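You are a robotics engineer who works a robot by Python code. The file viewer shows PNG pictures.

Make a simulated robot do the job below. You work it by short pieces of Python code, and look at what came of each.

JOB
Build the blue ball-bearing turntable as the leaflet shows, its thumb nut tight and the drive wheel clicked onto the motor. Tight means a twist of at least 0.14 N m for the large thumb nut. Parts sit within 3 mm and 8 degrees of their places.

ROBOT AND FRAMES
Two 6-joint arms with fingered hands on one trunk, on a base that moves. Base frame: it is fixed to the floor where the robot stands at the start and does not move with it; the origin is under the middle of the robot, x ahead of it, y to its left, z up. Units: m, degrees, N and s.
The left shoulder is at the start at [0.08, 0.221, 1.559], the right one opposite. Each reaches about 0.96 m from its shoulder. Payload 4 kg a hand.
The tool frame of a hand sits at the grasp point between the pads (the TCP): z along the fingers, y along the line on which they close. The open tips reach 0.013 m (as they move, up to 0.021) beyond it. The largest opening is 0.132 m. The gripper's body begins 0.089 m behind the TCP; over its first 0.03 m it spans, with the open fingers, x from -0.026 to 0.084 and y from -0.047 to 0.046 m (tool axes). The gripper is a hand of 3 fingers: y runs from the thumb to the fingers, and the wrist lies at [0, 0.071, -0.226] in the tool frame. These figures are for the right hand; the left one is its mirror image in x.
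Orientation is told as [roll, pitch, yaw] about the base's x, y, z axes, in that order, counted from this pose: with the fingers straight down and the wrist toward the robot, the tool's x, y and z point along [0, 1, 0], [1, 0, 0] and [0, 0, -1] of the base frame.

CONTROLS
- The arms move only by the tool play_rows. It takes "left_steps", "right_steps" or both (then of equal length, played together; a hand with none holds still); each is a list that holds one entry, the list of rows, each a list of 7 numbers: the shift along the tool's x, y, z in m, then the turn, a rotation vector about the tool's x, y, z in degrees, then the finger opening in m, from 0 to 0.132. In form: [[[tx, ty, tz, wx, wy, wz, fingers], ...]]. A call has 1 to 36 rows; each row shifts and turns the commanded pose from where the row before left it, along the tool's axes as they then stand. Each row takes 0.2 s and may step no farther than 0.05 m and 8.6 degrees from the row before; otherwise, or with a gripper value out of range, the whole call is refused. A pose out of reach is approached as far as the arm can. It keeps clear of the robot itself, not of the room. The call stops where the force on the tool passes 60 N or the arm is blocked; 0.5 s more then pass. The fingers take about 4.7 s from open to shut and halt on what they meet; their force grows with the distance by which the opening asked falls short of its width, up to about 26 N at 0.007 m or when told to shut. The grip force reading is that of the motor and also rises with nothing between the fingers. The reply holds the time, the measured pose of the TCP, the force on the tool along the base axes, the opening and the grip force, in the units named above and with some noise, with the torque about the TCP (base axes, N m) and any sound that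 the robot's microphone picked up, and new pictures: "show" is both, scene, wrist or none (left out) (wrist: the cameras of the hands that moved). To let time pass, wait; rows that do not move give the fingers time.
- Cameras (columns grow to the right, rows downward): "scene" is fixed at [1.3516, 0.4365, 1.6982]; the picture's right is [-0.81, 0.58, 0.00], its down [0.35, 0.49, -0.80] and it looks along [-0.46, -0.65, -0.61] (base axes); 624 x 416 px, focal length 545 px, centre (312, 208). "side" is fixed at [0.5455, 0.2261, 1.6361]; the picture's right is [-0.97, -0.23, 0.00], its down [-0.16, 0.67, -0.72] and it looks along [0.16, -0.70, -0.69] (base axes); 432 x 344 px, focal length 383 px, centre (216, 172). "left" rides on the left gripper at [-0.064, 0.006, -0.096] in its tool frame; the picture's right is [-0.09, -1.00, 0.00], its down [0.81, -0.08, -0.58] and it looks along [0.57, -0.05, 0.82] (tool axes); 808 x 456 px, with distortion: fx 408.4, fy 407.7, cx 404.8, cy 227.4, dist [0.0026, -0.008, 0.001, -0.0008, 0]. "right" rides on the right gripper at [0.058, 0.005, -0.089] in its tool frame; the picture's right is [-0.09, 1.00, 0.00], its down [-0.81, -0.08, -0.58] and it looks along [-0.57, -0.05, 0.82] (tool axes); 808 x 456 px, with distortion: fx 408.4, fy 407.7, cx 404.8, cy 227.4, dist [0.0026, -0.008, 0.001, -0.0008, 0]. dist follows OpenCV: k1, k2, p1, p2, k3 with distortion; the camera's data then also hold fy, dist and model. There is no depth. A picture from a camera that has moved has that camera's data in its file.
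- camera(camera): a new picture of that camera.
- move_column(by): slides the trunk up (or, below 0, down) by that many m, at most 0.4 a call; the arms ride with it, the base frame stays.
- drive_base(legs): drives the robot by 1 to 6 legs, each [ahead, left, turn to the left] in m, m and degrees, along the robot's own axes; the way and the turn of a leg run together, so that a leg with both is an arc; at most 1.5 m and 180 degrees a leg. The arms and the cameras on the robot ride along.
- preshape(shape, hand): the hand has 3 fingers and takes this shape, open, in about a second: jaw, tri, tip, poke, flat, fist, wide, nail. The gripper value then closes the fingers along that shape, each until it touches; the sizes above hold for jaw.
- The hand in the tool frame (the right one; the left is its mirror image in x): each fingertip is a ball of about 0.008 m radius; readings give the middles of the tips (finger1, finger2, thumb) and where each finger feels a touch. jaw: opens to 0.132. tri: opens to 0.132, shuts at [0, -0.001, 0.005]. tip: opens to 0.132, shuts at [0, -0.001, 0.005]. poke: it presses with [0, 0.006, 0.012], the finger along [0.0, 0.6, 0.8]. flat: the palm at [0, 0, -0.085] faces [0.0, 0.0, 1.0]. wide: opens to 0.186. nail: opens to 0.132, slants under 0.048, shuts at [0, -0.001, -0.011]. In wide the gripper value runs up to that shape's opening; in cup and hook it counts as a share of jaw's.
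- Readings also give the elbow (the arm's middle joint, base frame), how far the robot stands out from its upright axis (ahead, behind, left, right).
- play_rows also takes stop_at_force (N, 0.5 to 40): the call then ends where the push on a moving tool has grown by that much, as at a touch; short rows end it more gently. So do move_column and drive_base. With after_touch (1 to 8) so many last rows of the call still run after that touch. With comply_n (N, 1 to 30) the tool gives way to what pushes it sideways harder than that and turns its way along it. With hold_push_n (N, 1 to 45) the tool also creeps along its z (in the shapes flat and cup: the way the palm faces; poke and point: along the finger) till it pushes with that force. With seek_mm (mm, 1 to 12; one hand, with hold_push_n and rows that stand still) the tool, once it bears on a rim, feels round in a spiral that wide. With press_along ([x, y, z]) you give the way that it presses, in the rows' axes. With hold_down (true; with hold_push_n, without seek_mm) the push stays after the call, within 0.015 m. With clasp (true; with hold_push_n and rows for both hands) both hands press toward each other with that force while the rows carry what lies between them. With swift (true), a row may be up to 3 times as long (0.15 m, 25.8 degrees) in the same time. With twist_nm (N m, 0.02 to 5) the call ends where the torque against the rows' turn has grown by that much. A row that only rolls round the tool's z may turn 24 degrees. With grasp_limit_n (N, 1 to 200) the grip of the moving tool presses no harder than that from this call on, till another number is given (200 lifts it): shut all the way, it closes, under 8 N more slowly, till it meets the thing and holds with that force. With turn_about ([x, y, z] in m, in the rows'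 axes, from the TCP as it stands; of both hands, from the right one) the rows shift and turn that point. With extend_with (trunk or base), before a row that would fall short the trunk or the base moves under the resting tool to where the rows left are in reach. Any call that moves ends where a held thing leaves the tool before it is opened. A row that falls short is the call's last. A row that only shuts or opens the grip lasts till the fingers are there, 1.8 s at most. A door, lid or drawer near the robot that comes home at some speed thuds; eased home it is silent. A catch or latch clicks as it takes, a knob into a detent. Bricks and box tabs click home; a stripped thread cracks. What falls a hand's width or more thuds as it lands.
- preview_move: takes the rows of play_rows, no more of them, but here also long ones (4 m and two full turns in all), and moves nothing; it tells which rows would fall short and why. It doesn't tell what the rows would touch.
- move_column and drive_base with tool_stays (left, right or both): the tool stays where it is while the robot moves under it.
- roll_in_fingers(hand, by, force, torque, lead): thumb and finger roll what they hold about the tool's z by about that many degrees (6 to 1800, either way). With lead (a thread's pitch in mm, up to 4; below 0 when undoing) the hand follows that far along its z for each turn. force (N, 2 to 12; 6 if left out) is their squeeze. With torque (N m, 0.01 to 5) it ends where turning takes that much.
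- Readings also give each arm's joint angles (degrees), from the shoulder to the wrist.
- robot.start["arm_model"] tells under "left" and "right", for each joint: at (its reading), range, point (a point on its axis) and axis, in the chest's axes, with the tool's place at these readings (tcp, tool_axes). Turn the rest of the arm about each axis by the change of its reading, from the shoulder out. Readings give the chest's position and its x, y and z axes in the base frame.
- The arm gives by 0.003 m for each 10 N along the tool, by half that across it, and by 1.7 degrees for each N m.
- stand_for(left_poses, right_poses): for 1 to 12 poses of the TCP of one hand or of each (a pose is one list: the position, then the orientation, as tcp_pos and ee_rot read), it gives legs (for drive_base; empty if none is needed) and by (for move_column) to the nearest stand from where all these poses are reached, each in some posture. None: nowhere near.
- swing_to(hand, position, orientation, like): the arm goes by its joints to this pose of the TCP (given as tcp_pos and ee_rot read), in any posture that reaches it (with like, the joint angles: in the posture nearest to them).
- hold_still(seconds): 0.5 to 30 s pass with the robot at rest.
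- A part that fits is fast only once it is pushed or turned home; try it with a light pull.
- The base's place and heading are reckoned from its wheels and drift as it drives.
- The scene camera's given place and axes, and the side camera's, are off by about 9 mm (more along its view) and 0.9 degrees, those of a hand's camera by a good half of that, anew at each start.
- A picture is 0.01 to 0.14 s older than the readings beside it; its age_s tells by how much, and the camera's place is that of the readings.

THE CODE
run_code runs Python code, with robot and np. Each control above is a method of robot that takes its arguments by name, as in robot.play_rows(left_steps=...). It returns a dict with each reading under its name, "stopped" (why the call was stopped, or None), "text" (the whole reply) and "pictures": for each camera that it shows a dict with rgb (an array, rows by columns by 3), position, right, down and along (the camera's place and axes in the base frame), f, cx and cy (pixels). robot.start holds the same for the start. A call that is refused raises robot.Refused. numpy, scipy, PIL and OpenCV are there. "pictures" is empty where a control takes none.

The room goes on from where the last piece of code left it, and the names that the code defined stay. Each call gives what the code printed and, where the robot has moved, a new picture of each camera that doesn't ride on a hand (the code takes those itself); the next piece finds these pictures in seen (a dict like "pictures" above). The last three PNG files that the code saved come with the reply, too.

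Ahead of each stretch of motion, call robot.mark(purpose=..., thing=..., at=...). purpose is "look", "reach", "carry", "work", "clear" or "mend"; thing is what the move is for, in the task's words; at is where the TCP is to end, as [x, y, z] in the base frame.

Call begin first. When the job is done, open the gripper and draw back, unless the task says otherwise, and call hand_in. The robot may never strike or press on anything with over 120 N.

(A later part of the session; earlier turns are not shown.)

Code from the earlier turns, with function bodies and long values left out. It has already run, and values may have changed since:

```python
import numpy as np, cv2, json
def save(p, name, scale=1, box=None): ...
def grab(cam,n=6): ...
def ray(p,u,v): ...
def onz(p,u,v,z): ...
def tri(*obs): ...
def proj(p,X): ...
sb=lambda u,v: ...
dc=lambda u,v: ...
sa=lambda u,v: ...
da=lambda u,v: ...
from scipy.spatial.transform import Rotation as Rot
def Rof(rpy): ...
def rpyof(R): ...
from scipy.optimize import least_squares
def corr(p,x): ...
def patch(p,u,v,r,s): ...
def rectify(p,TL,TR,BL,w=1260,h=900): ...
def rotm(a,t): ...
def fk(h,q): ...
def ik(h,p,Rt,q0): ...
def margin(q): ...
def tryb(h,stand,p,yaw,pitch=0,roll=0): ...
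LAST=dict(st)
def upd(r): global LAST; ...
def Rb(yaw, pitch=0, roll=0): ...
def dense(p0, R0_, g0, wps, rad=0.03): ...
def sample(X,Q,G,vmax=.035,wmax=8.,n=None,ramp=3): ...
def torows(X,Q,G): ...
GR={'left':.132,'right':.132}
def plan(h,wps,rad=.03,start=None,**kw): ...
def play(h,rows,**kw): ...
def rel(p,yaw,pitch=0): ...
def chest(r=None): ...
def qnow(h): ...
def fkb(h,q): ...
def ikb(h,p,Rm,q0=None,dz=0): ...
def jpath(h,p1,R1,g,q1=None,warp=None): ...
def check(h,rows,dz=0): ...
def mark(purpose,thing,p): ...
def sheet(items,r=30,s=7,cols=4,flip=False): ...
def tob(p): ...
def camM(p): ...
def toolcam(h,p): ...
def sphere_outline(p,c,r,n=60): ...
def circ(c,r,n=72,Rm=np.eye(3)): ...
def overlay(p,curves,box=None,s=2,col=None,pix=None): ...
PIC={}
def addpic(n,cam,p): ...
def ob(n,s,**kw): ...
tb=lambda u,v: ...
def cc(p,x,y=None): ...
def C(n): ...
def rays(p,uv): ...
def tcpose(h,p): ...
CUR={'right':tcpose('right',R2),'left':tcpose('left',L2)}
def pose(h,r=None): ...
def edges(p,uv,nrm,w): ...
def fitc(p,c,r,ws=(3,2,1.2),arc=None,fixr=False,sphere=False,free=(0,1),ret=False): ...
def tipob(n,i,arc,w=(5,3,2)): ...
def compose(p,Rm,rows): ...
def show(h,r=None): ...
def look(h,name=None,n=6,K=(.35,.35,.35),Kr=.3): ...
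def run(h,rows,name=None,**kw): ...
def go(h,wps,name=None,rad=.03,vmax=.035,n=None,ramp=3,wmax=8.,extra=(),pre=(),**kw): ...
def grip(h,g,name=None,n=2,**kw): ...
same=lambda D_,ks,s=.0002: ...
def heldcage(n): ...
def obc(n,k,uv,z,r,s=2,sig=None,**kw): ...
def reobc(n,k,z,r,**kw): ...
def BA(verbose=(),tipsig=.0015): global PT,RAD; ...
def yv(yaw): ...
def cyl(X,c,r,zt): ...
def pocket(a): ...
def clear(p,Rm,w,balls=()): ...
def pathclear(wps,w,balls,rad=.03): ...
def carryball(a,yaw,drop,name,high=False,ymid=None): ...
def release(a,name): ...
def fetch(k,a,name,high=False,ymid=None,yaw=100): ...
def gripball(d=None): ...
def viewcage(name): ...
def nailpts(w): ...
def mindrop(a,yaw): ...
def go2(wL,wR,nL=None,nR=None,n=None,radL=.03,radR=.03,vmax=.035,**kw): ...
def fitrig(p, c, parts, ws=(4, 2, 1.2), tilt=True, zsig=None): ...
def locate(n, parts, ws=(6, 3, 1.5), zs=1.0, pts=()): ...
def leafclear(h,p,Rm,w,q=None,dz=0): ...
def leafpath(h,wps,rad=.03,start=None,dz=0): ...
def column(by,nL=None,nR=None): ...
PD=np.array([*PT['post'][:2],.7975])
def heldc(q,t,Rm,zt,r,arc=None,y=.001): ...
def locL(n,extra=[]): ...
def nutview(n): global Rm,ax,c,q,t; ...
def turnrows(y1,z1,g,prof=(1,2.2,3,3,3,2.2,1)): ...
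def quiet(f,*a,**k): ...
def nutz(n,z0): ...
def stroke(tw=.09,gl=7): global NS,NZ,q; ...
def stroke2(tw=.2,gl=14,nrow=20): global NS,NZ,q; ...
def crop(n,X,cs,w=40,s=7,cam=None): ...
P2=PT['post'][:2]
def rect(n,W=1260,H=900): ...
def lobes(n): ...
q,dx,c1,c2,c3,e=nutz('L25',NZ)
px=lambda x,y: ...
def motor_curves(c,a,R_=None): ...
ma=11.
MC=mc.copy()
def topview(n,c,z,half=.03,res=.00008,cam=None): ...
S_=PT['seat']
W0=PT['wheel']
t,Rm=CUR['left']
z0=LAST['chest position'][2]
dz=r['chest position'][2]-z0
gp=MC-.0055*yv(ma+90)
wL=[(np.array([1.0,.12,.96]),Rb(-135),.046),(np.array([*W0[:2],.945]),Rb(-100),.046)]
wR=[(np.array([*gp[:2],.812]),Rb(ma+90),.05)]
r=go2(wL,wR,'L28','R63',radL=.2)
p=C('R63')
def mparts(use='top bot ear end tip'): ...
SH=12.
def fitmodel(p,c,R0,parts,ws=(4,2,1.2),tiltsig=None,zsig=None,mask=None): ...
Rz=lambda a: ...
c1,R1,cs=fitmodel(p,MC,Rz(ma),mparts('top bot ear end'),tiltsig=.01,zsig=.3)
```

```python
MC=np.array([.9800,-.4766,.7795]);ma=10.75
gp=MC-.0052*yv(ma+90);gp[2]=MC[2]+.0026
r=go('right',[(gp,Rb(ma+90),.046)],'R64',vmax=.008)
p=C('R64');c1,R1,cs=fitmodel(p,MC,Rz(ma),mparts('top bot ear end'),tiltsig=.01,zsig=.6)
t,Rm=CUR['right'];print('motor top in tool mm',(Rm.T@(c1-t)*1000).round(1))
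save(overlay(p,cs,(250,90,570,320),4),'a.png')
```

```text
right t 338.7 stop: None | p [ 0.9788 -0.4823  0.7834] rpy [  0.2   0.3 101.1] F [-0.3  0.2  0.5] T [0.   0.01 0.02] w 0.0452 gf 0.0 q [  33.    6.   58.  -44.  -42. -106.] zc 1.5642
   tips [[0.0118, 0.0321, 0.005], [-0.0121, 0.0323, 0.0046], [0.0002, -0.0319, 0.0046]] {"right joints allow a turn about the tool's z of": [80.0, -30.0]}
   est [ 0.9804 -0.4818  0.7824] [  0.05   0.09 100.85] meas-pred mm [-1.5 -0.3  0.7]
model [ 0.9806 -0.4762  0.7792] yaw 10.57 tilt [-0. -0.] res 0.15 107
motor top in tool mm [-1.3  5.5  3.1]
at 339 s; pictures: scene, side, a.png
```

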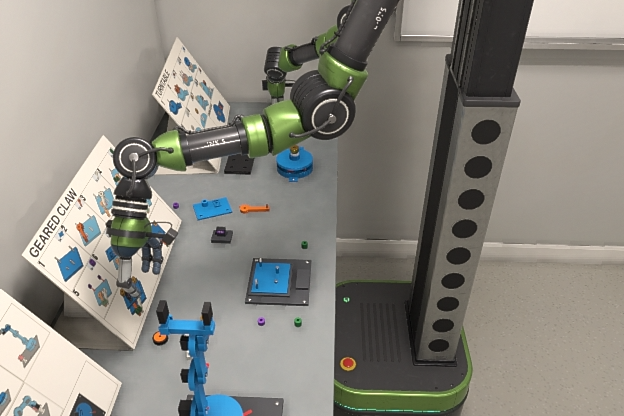

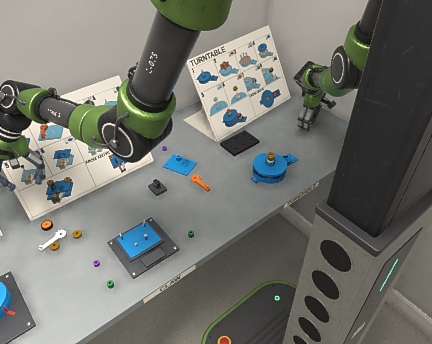

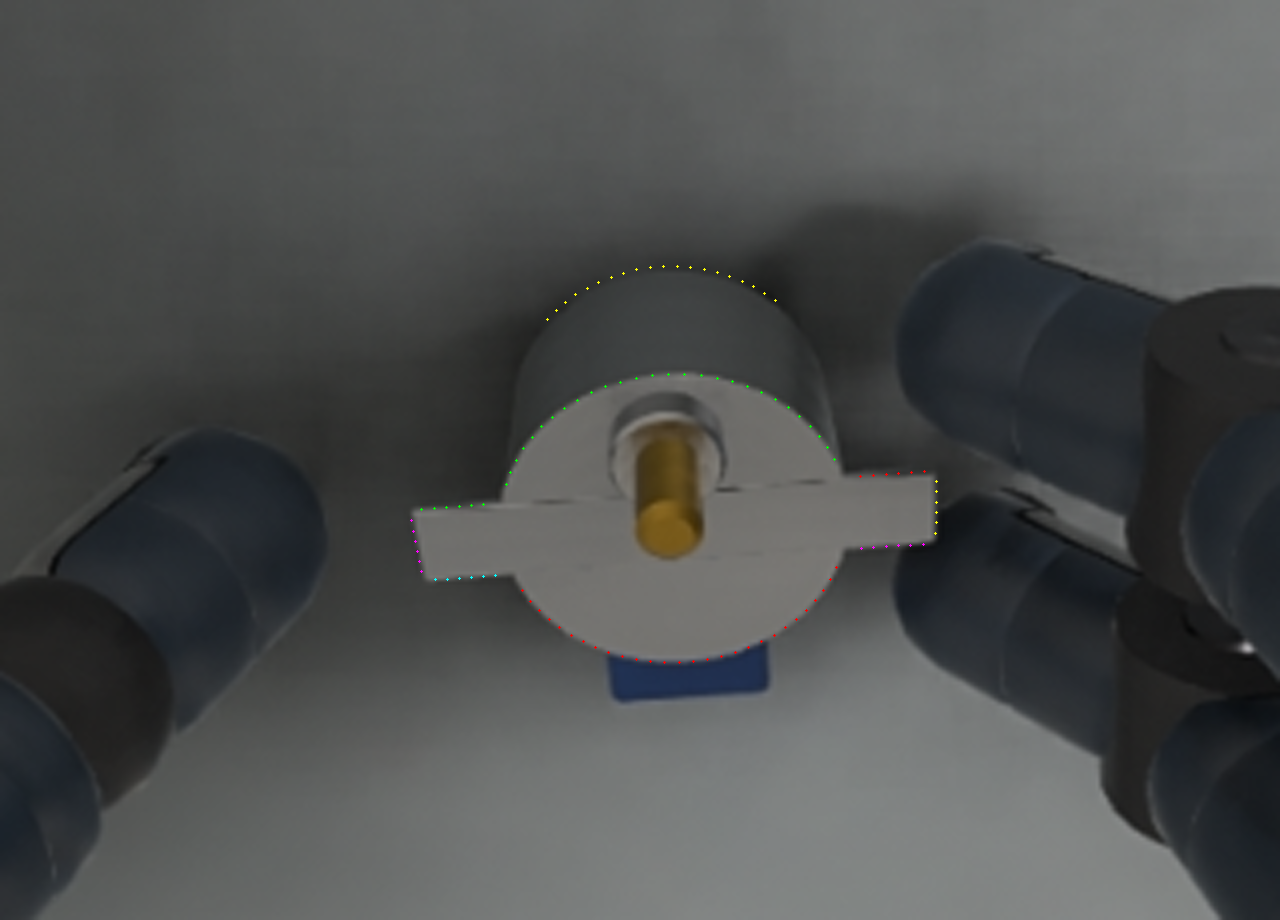

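```python
r=run('right',[[-.0011,0,.0003,0,0,0,.046],[0,0,0,0,0,0,0],[0,0,0,0,0,0,0],[0,0,0,0,0,0,0]],'R65',grasp_limit_n=7);print(r.get('right_touch'))
p=C('R65');c1,R1,cs=fitmodel(p,c1,R1,mparts('top bot ear end'),ws=(6,3,1.2),zsig=.6)
t,Rm=CUR['right'];print('motor top in tool mm',(Rm.T@(c1-t)*1000).round(1))
save(overlay(p,cs,(250,90,570,320),4),'a.png')
```

```text
right t 340.6 stop: None | p [ 0.9818 -0.482   0.7824] rpy [  0.2   0.3 101.1] F [-0.1  0.1 -0.4] T [-0.01 -0.03 -0.01] w 0.0249 gf 7.0 q [  32.    6.   58.  -44.  -43. -105.] zc 1.5642
   tips [[0.0121, 0.0213, 0.005], [-0.0127, 0.0208, 0.0048], [0.0002, -0.0178, 0.0028]] {'left_mean force': [-0.21, -0.14, 0.06], 'right_mean force': [0.01, 0.04, 0.08], 'right_touch': [[0.0081, 0.016, 0.0032], [-0.0087, 0.0155, 0.0035], [0.0005, -0.0123, 0.0029]], "right joints allow a turn about the tool's z of": [80.0, -30.0]}
   est [ 0.9817 -0.4816  0.7822] [  0.1    0.16 100.94] meas-pred mm [0.4 0.  0.6]
[[0.0081, 0.016, 0.0032], [-0.0087, 0.0155, 0.0035], [0.0005, -0.0123, 0.0029]]
model [ 0.9814 -0.4788  0.7794] yaw 3.8 tilt [-7.65  7.73] res 0.22 44
motor top in tool mm [-0.3  2.9  2.9]
at 341 s; pictures: scene, side, a.png
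```

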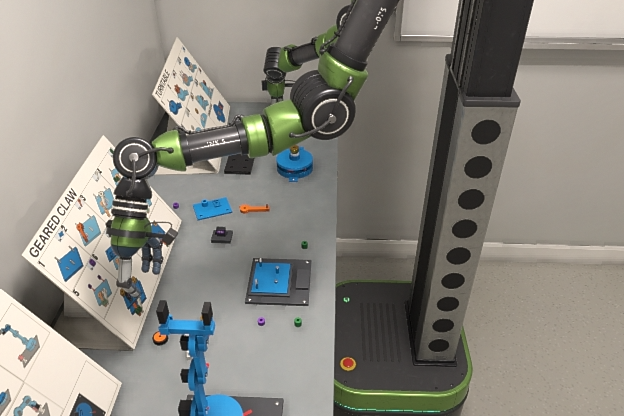

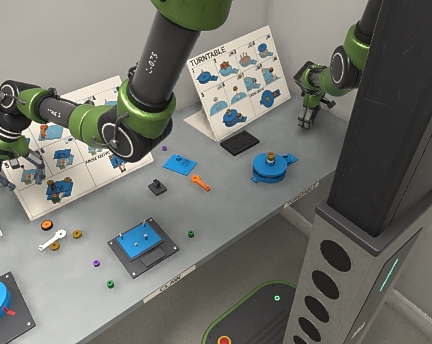

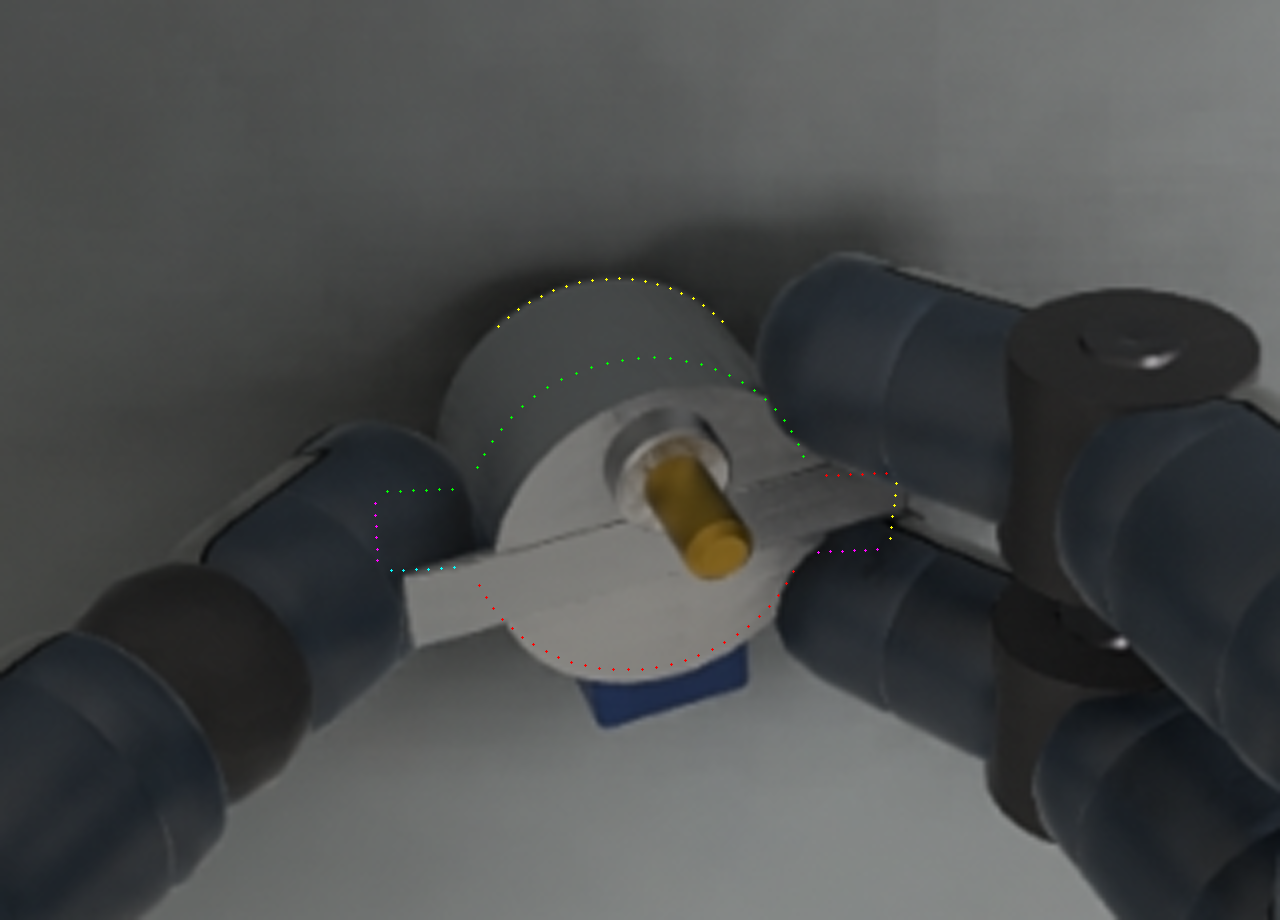

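```python
pt=np.array([[-3.5,-21,0],[3.5,-21,0],[-8,0,12],[19,-7,-1],[19,7,-1],[-3.5,-13.55,0],[3.5,-13.55,0],[-3.5,13.55,0]])/1000
pix=np.array([(404,577),(414,648),(717,548),(601,729),(749,685),(496,552),(506,623),(822,463)])/4+[250,90]-.5
f=lambda x:(proj(p,MC+x[:3]*1e-3+pt@(Rot.from_rotvec(x[3:]).as_matrix()@Rz(ma)).T)-pix).ravel()
s_=least_squares(f,np.zeros(6));print(np.abs(s_.fun).round(1))
c1,R1,cs=fitmodel(p,MC+s_.x[:3]*1e-3,Rot.from_rotvec(s_.x[3:]).as_matrix()@Rz(ma),mparts('top bot ear end tip'),ws=(2,1.2))
print('in tool',(Rm.T@(c1-t)*1000).round(1))
tips=np.array(LAST['right_fingertips'])@Rm.T+t;print('tips in motor frame',((tips-c1)@R1*1000).round(1))
print('lowest point of motor',min((c1+R1@np.array([.014*np.cos(a),.014*np.sin(a),-.019]))[2] for a in np.linspace(0,6.3,60)))
save(overlay(p,cs+[sphere_outline(p,x_,.008,40) for x_ in tips],(250,90,570,320),4),'a.png')
```

```text
[0.6 0.3 0.5 0.2 0.  0.  0.4 0.2 0.2 0.1 0.1 0.  0.4 0.4 0.1 0.1]
model [ 0.9815 -0.4767  0.782 ] yaw 10.19 tilt [-0.81 18.51] res 0.2 109
in tool [-0.8  4.8  0.3]
tips in motor frame [[-12.9  17.2   0.2]
 [ 11.9  16.6   1.3]
 [ -0.6 -20.6  -9.6]]
lowest point of motor 0.7594514948391659
at 341 s; pictures: a.png
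```

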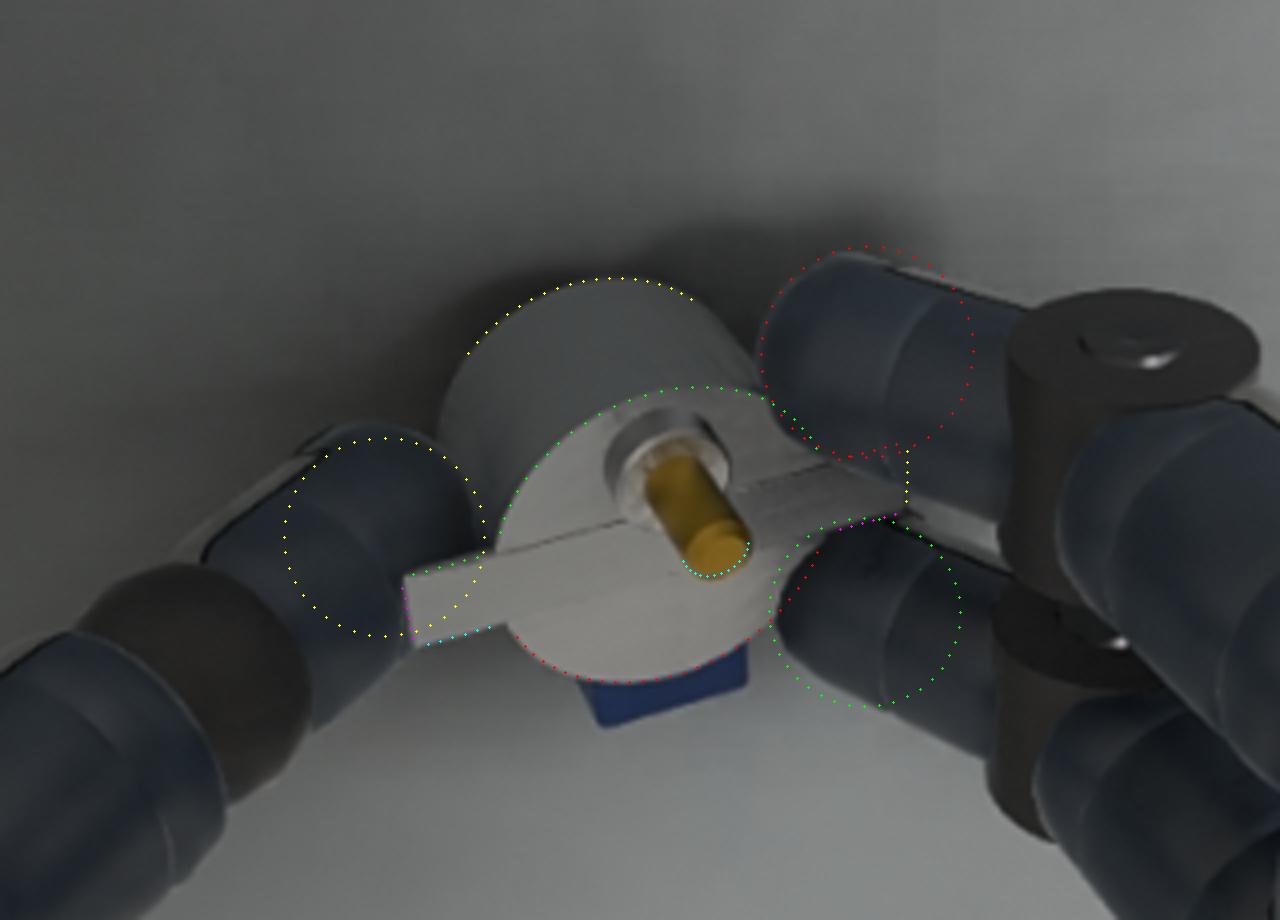

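```python
mark('carry','motor',[S_[0]-.005,S_[1],.79])
MT=(Rm.T@(c1-t),Rm.T@R1)
def mview(n,cam=None,ws=(4,2,1.2)):
    global p,c1,R1,cs,MT
    p=C(n);t,Rm=CUR['right']
    c1,R1,cs=fitmodel(p,t+Rm@MT[0],Rm@MT[1],mparts('top bot ear end tip'),ws=ws,zsig=.7)
    MT=(Rm.T@(c1-t),Rm.T@R1);tips=np.array(LAST['right_fingertips'])@Rm.T+t
    print('in tool',(MT[0]*1000).round(1),'tips in motor frame',((tips-c1)@R1*1000).round(1).tolist())
r=go('right',[(t+[0,0,.025],None,0)],'R66',vmax=.008,grasp_limit_n=8)
mview('R66',ws=(6,3,1.2));save(overlay(p,cs,(250,90,570,320),4),'a.png')
```

```text
right t 342.3 stop: None | p [ 0.9818 -0.4808  0.8073] rpy [  0.2   0.3 101.1] F [ 0.9 -0.2  0.5] T [-0.01  0.02  0.  ] w 0.0251 gf 8.3 q [  32.    4.   65.  -41.  -46. -110.] zc 1.5642
   tips [[0.0121, 0.0213, 0.005], [-0.0127, 0.0208, 0.0048], [0.0002, -0.0178, 0.0028]] {'right_touch': [[0.0086, 0.016, 0.0031], [-0.0086, 0.0154, 0.0031], [-0.0002, -0.0117, 0.0022]], "right joints allow a turn about the tool's z of": [310.0, -30.0]}
   est [ 0.9821 -0.4813  0.8072] [  0.13   0.18 100.99] meas-pred mm [ 1.2  0.8 -0.2]
model [ 0.982  -0.4764  0.807 ] yaw 10.13 tilt [-0.9  18.04] res 0.17 94
in tool [-0.8  4.8  0.1] tips in motor frame [[-13.0, 17.1, -0.1], [11.8, 16.7, 1.0], [-0.6, -20.7, -9.6]]
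at 342 s; pictures: scene, side, a.png
```

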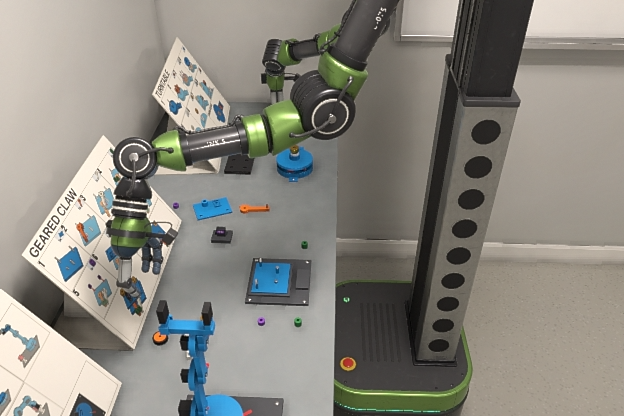

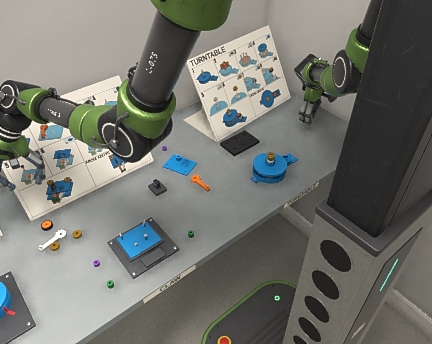

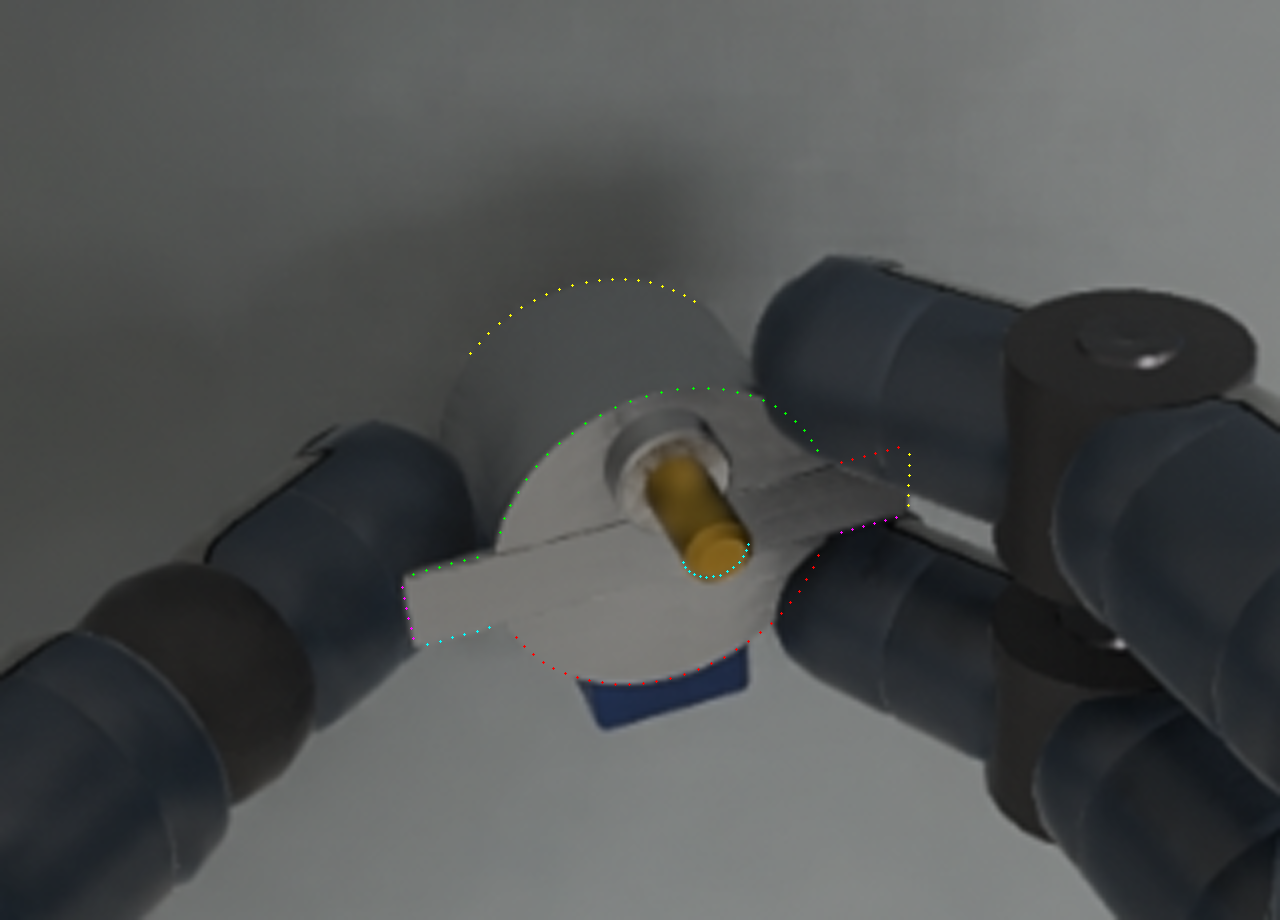

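```python
def mpose(B,tilt,yaw=-90.4):
    Rm_=Rot.from_euler('y',tilt,degrees=True).as_matrix()@Rz(yaw);c=np.array(B)+Rm_[:,2]*.019;Rh=Rm_@MT[1].T
    return c-Rh@MT[0],Rh
t1,Rh1=mpose([S_[0]+.012,S_[1]-.04,.789],7,-80);t2,Rh2=mpose([*S_[:2],.7835],6)
print(t2,rpyof(Rh2),ikb('right',t2,Rh2,np.array([12,-3,70,-8,-100,-11.])))
r=go('right',[(t1,Rh1,0),(t2,Rh2,0)],'R67',vmax=.02)
mview('R67')
save(overlay(p,cs+[circ(S_,.01464,50),circ(S_,.0184,50),circ(PD,.0549,200)],(220,40,590,330),4),'a.png')
```

```text
[ 0.8992 -0.2775  0.8015] [ -2.5017 -12.007    0.4776] (array([ 11.3139, -11.3443,  81.2259,  -7.2115, -97.1194,  -9.4009]), np.float64(6.736196263196398e-05))
right t 346.2 stop: None | p [ 0.8983 -0.2771  0.8017] rpy [ -2.4 -12.    0.6] F [-0.1  0.2 -0.7] T [0.   0.04 0.03] w 0.0251 gf 8.5 q [ 12. -12.  82.  -7. -97. -10.] zc 1.5639
   tips [[0.0121, 0.0213, 0.005], [-0.0127, 0.0208, 0.0048], [0.0002, -0.0178, 0.0028]] {'right_touch': [[0.0075, 0.0162, 0.0031], [-0.0091, 0.0158, 0.003], [-0.0003, -0.0125, 0.0022]], "right joints allow a turn about the tool's z of": [150.0, -150.0]}
   est [ 0.8994 -0.2771  0.8016] [ -2.46 -12.02   0.52] meas-pred mm [0.5 1.3 0.4]
model [ 0.9041 -0.2778  0.8026] yaw -90.22 tilt [6.15 0.08] res 0.19 105
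in tool [-0.8  4.8  0.1] tips in motor frame [[-12.9, 17.2, -0.0], [11.9, 16.6, 1.0], [-0.6, -20.7, -9.7]]
at 346 s; pictures: scene, side, a.png
```

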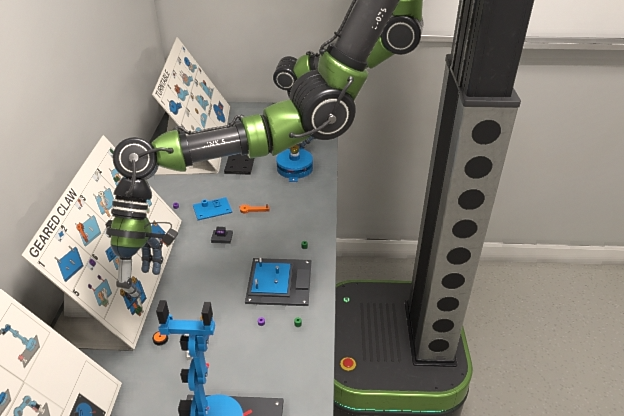

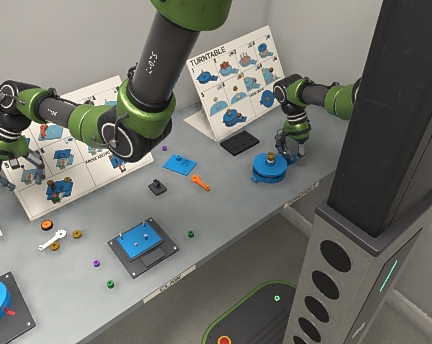

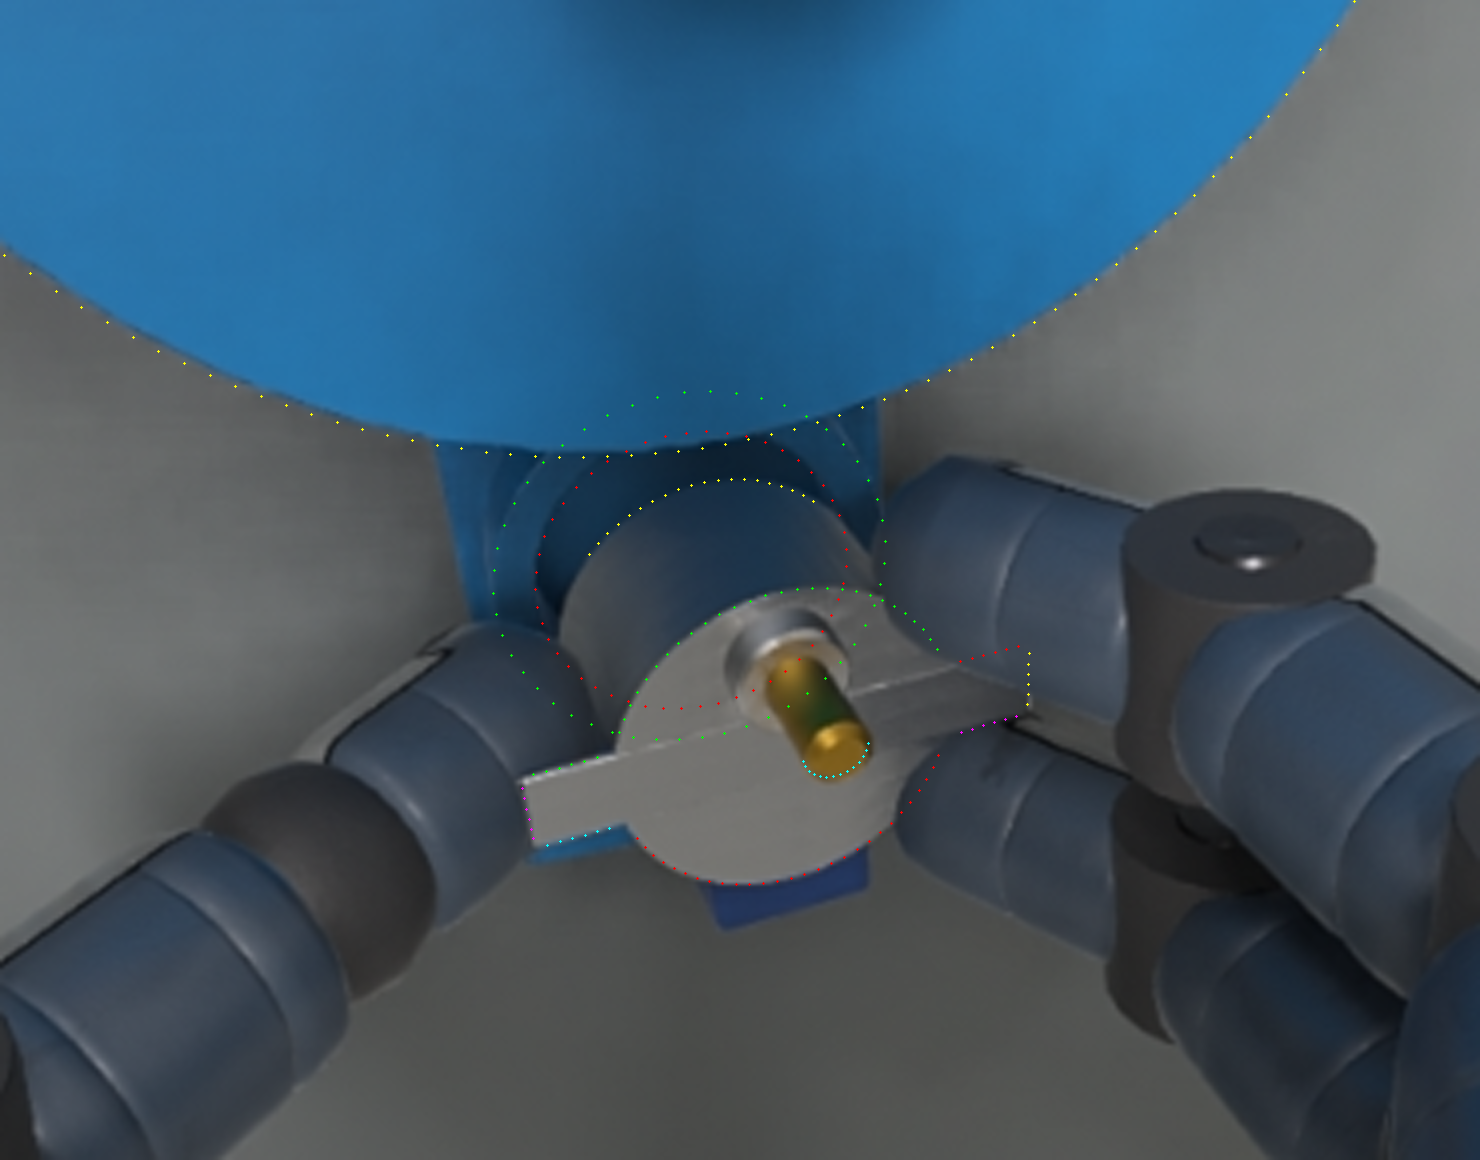

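```python
def locR(n):
    return locate(n,[(PD,.0549,[(200,345)]),(S_,.01464,[(125,185),(35,65)])],ws=(4,2,1.2))
q,dx=locR('R67')
B=c1+dx-R1[:,2]*.019;print('bottom centre',B,'need',S_-B)
print('ring fit',fitc(q,S_,.01464,arc=[(125,185),(35,65)],fixr=True))
save(overlay(q,[circ(S_,.01464,50),circ(S_,.0184,50),circ(PD,.0549,200),circ([*P2,.8347],.014,40),circ([*PD[:2],.8115],.0158,40)],(150,0,660,300),3),'a.png')
```

```text
camera shift mm [-0.25 -0.32  0.35] [np.float64(0.22), np.float64(0.66)]
bottom centre [ 0.9018 -0.2782  0.784 ] need [ 0.0001 -0.0001 -0.0097]
ring fit (array([ 0.9016, -0.2781,  0.7743]), 0.01464, 0.18, 23)
at 346 s; pictures: a.png
```

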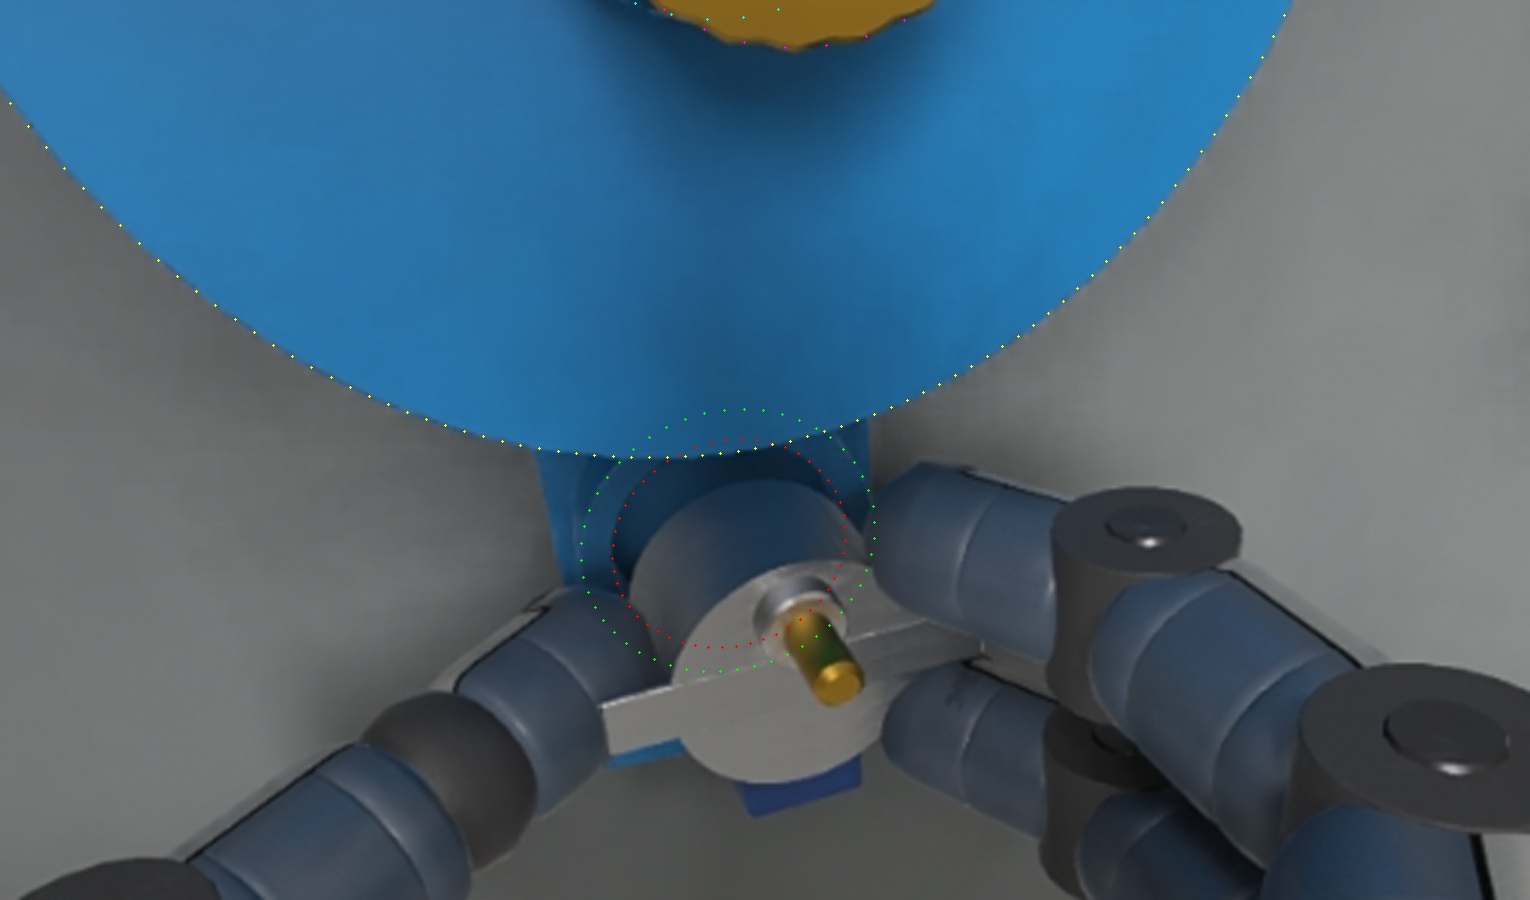

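```python
t,Rm=CUR['right'];t=t+dx;CUR['right']=(t,Rm)
r=go('right',[(t+[-.0004,0,-.0145],None,0)],'R68',vmax=.002,ramp=1,stop_at_force=3)
mview('R68');q,dx=locR('R68');B=c1+dx-R1[:,2]*.019;print('bottom centre',B,'rel',B-S_,r.get('right_touch'))
save(overlay(q,[X+dx for X in cs]+[circ(S_,.01464,50),circ(S_,.0184,50),circ(PD,.0549,200)],(220,40,590,330),4),'a.png')
```

```text
right t 348.5 stop: stopped in row 9 (right hand): the force on the tool changed by as much as was asked; the commanded pose now lies on the row's line, as far along as the tool got | p [ 0.9007 -0.2772  0.7911] rpy [ -2.3 -12.    0.6] F [-1.2 -0.9  1.9] T [0.01 0.02 0.01] w 0.0252 gf 7.5 q [ 12. -11.  79.  -7. -95. -10.] zc 1.5638
   tips [[0.012, 0.0199, 0.0039], [-0.0127, 0.0208, 0.0048], [0.0002, -0.0178, 0.0028]] {'right_touch': [[0.0086, 0.0157, 0.0027], [-0.0089, 0.016, 0.0027], [-0.0003, -0.0125, 0.0038]], "right joints allow a turn about the tool's z of": [160.0, -150.0]}
   est [ 0.901  -0.2771  0.7902] [ -2.39 -12.01   0.55] meas-pred mm [2.3 0.8 2.7]
model [ 0.9055 -0.2783  0.7914] yaw -90.42 tilt [ 5.78 -0.69] res 0.14 92
in tool [-1.2  4.7 -0.2] tips in motor frame [[-13.3, 15.7, 0.1], [11.4, 16.9, 0.8], [-0.9, -20.5, -9.8]]
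camera shift mm [-1.88  0.23 -0.28] [np.float64(0.11), np.float64(0.43)]
bottom centre [ 0.9017 -0.2778  0.7722] rel [-0.0002  0.0005 -0.0021] [[0.0086, 0.0157, 0.0027], [-0.0089, 0.016, 0.0027], [-0.0003, -0.0125, 0.0038]]
at 349 s; pictures: scene, side, a.png
```

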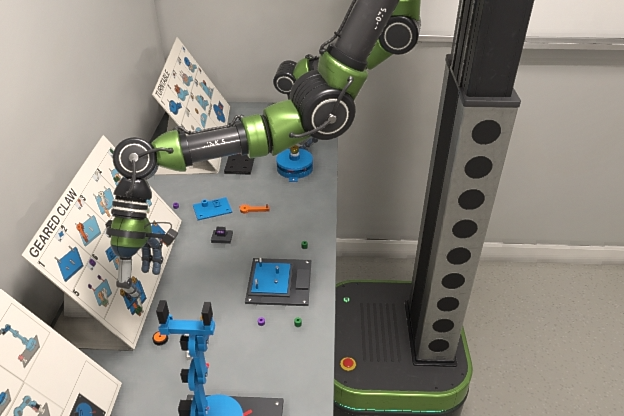

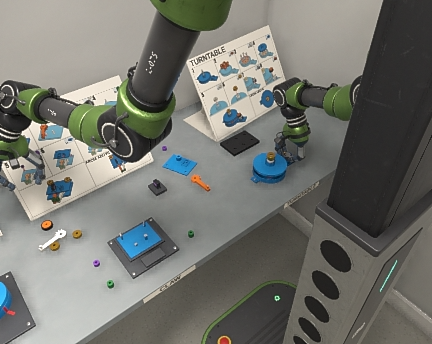

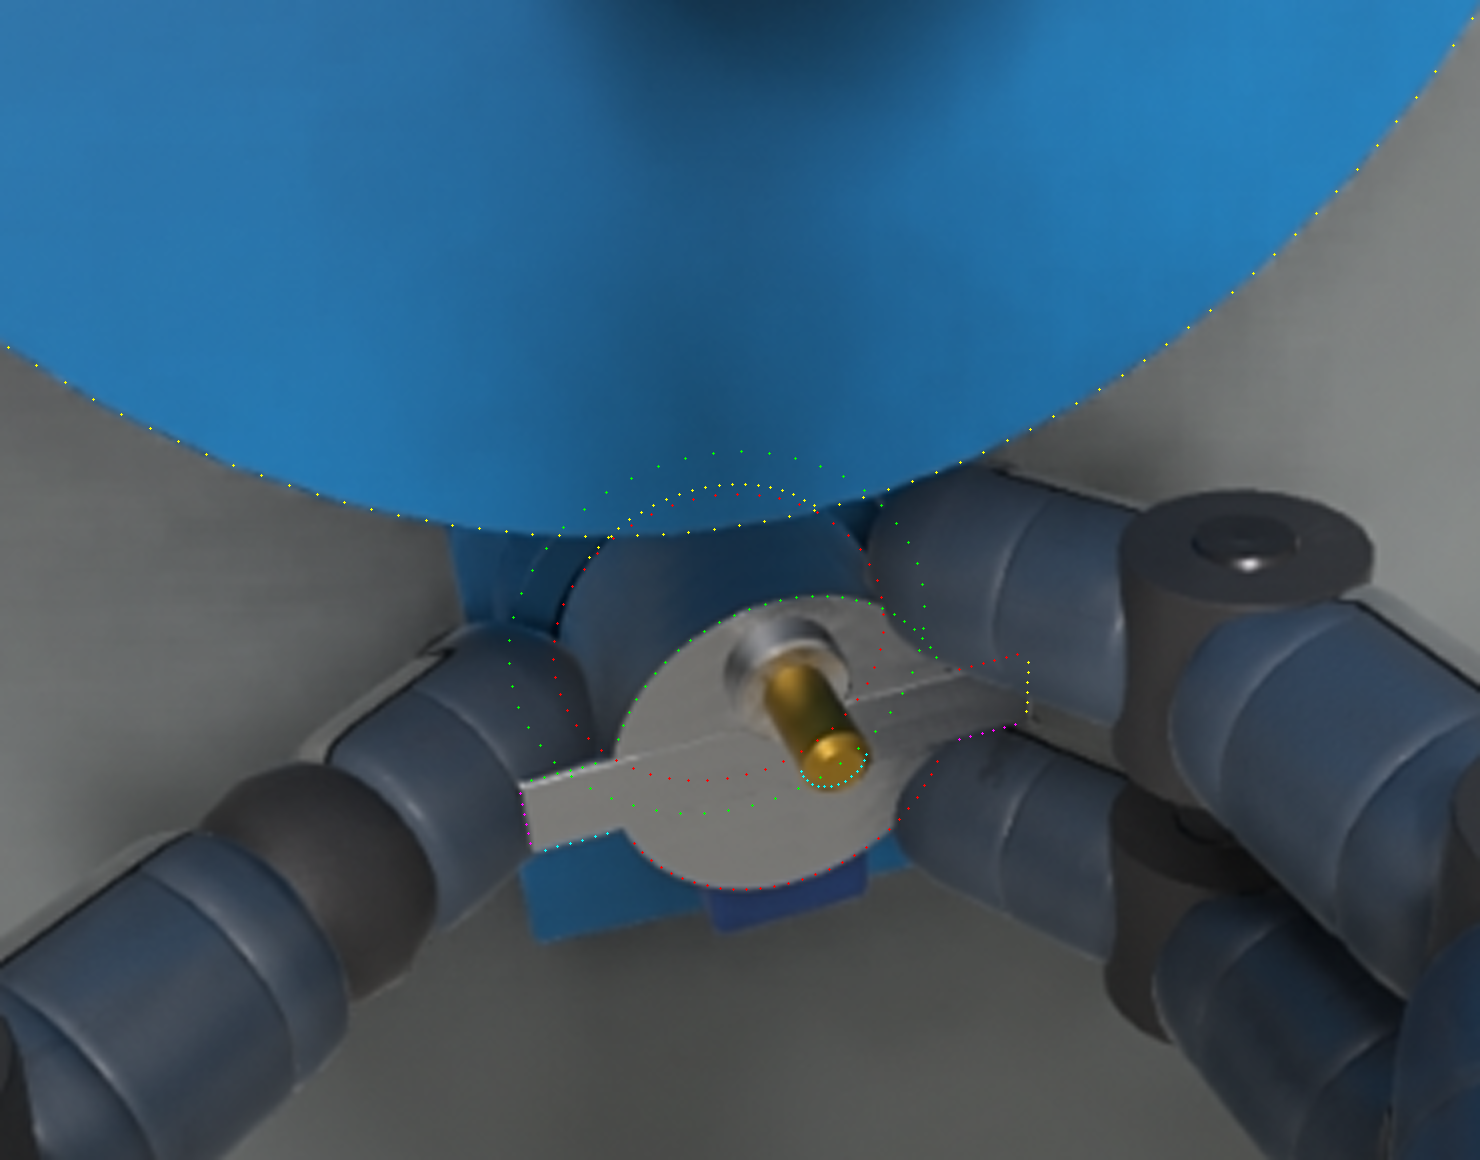

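```python
t,Rm=CUR['right'];t=t+dx;CUR['right']=(t,Rm)
r=run('right',[[0,0,0,0,0,0,.05],[0,0,0,0,0,0,.05]],'R69');print(r['text'][-300:])
q,dx=locR('R69')
save(overlay(q,motor_curves(np.array([*S_[:2],.7835]),-90.4)[:4:2],(220,40,590,330),4),'a.png')
```

```text
right t 349.9 stop: None | p [ 0.9    -0.2765  0.7893] rpy [ -2.3 -12.1   0.6] F [-0.1  1.1  0.8] T [-0.04 -0.02 -0.03] w 0.0515 gf 0.2 q [ 11. -11.  79.  -7. -95. -10.] zc 1.5639
   tips [[0.0114, 0.0326, 0.0052], [-0.0116, 0.0332, 0.0047], [0.0003, -0.0351, 0.0048]] {'left_mean force': [-0.03, 0.17, 0.03], 'right_mean force': [-0.44, 0.0, 0.69], "right joints allow a turn about the tool's z of": [160.0, -150.0]}
   est [ 0.8998 -0.2766  0.7896] [ -2.34 -12.04   0.57] meas-pred mm [ 1.8  0.8 -0.8]
out the tool's z of: [160.0, -150.0]
trunk travel left (down, up): [-0.817, 0.023]
robot x, y, heading: [0.4565, -0.3542, -37.8]
stands out: [0.618, 0.29, 0.524, 0.322]
chest position: [0.4556, -0.3544, 1.5639]
chest axes: [[0.789, -0.6144, -0.0019], [0.6144, 0.789, -0.0003], [0.0017, -0.0009, 1.0]]
camera shift mm [0.35 0.09 0.  ] [np.float64(0.12), np.float64(0.4)]
at 350 s; pictures: scene, side, a.png
```

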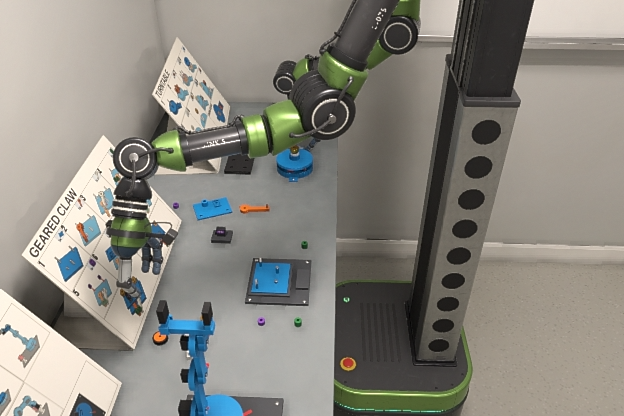

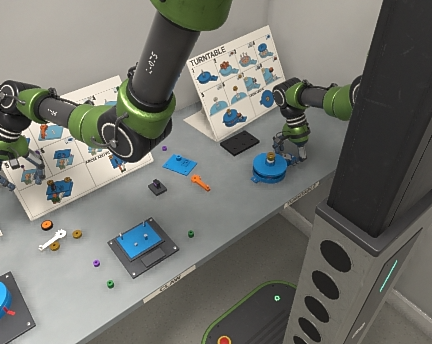

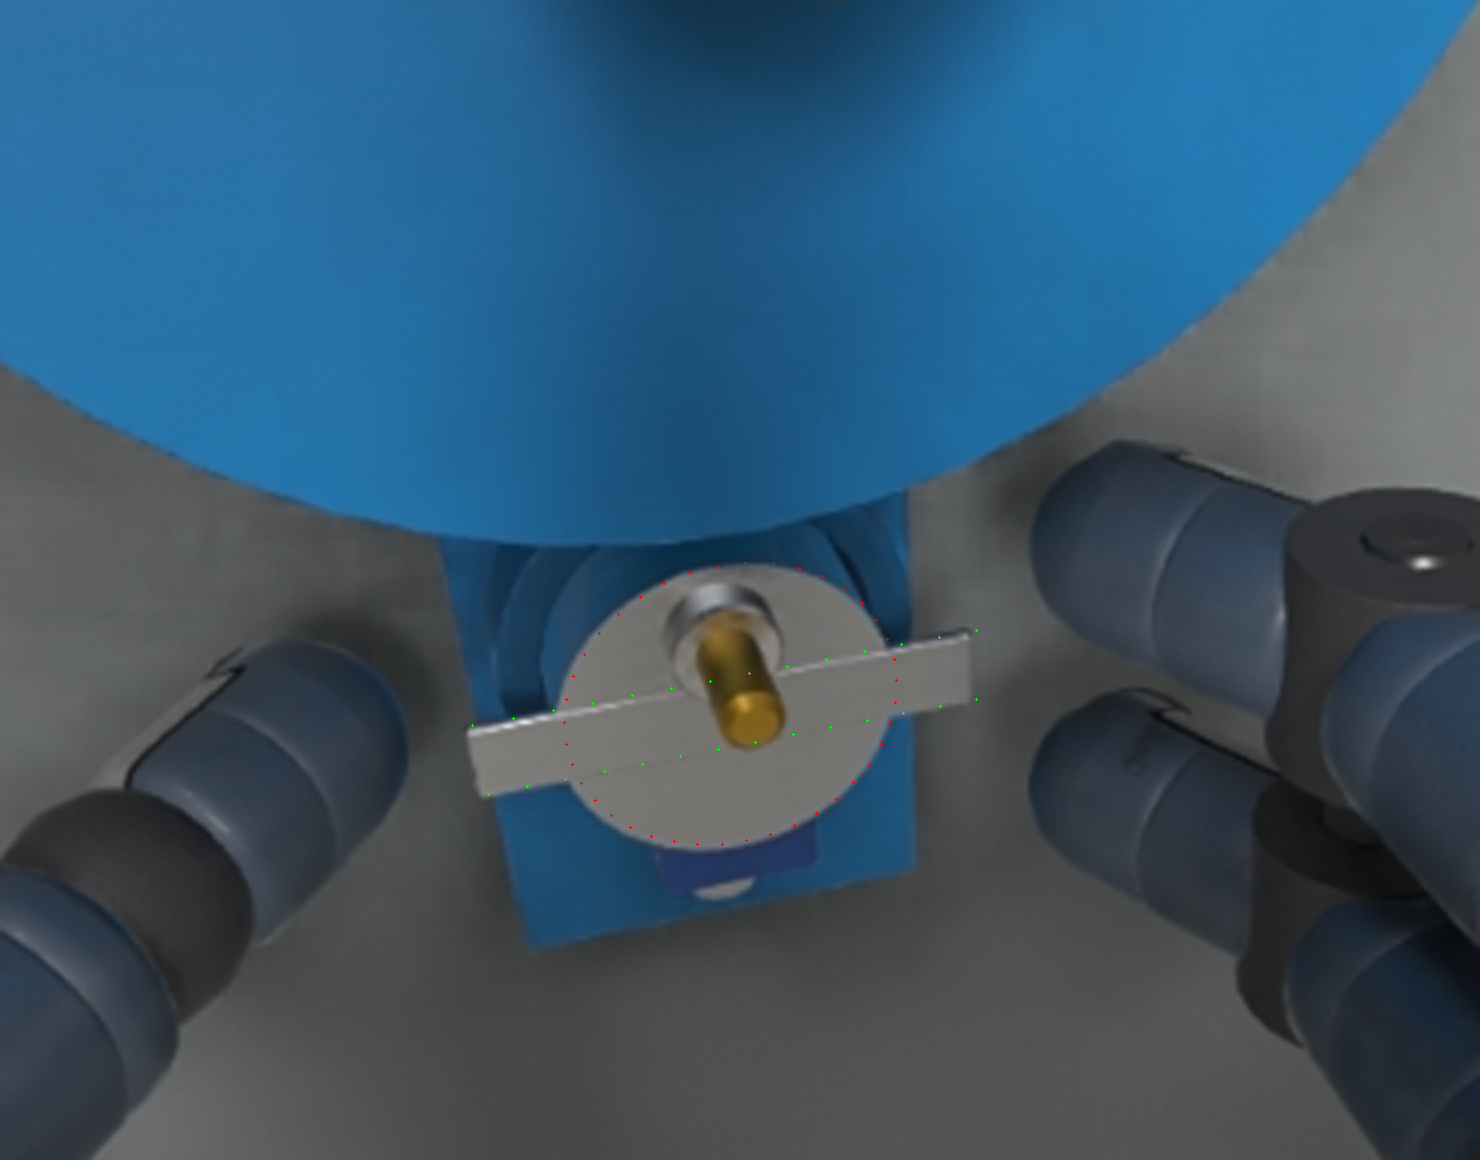

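```python
cM,RM,cs=fitmodel(q,[*S_[:2],.7835],Rz(-90.4),mparts('top ear end'),ws=(3,1.2))
cM,RM,cs=fitmodel(q,[*S_[:2],.7835],Rz(-90.4),mparts('top ear end'),ws=(3,1.2),tiltsig=.01)
print('rel seat',cM-S_)
ts=fitc(q,cM+RM@[-.008,0,.012],.0025,arc=[(190,350)],fixr=True,free=(2,));print('tip',ts,ts[0][2]-cM[2])
print('tip free',fitc(q,ts[0],.0025,arc=[(190,380)],fixr=True,free=(0,1)))
p=C('L28');print(fitc(p,W0,.0126),fitc(p,W0,.003))
save(np.hstack([crop('L28',W0,[circ(W0,.0126,20),circ(W0,.016,20)],w=40,s=8),crop('L27',[.98,-.4766,.775],motor_curves(MC,ma),w=32,s=10)]),'a.png')
```

```text
model [ 0.9013 -0.278   0.7842] yaw -90.66 tilt [0.6  0.97] res 0.12 92
model [ 0.9013 -0.2774  0.785 ] yaw -90.26 tilt [0. 0.] res 0.11 91
rel seat [-0.0007  0.0009  0.0107]
tip (array([ 0.9013, -0.2694,  0.7973]), 0.0025, 0.03, 39) 0.012328661730889756
tip free (array([ 0.9013, -0.2694,  0.7973]), 0.0025, 0.06, 48)
(array([1.144 , 0.4599, 0.7707]), np.float64(0.012469102127906858), 0.03, 90) (array([1.1442, 0.4599, 0.7707]), np.float64(0.002660960866439893), 0.03, 90)
at 350 s; pictures: a.png
```

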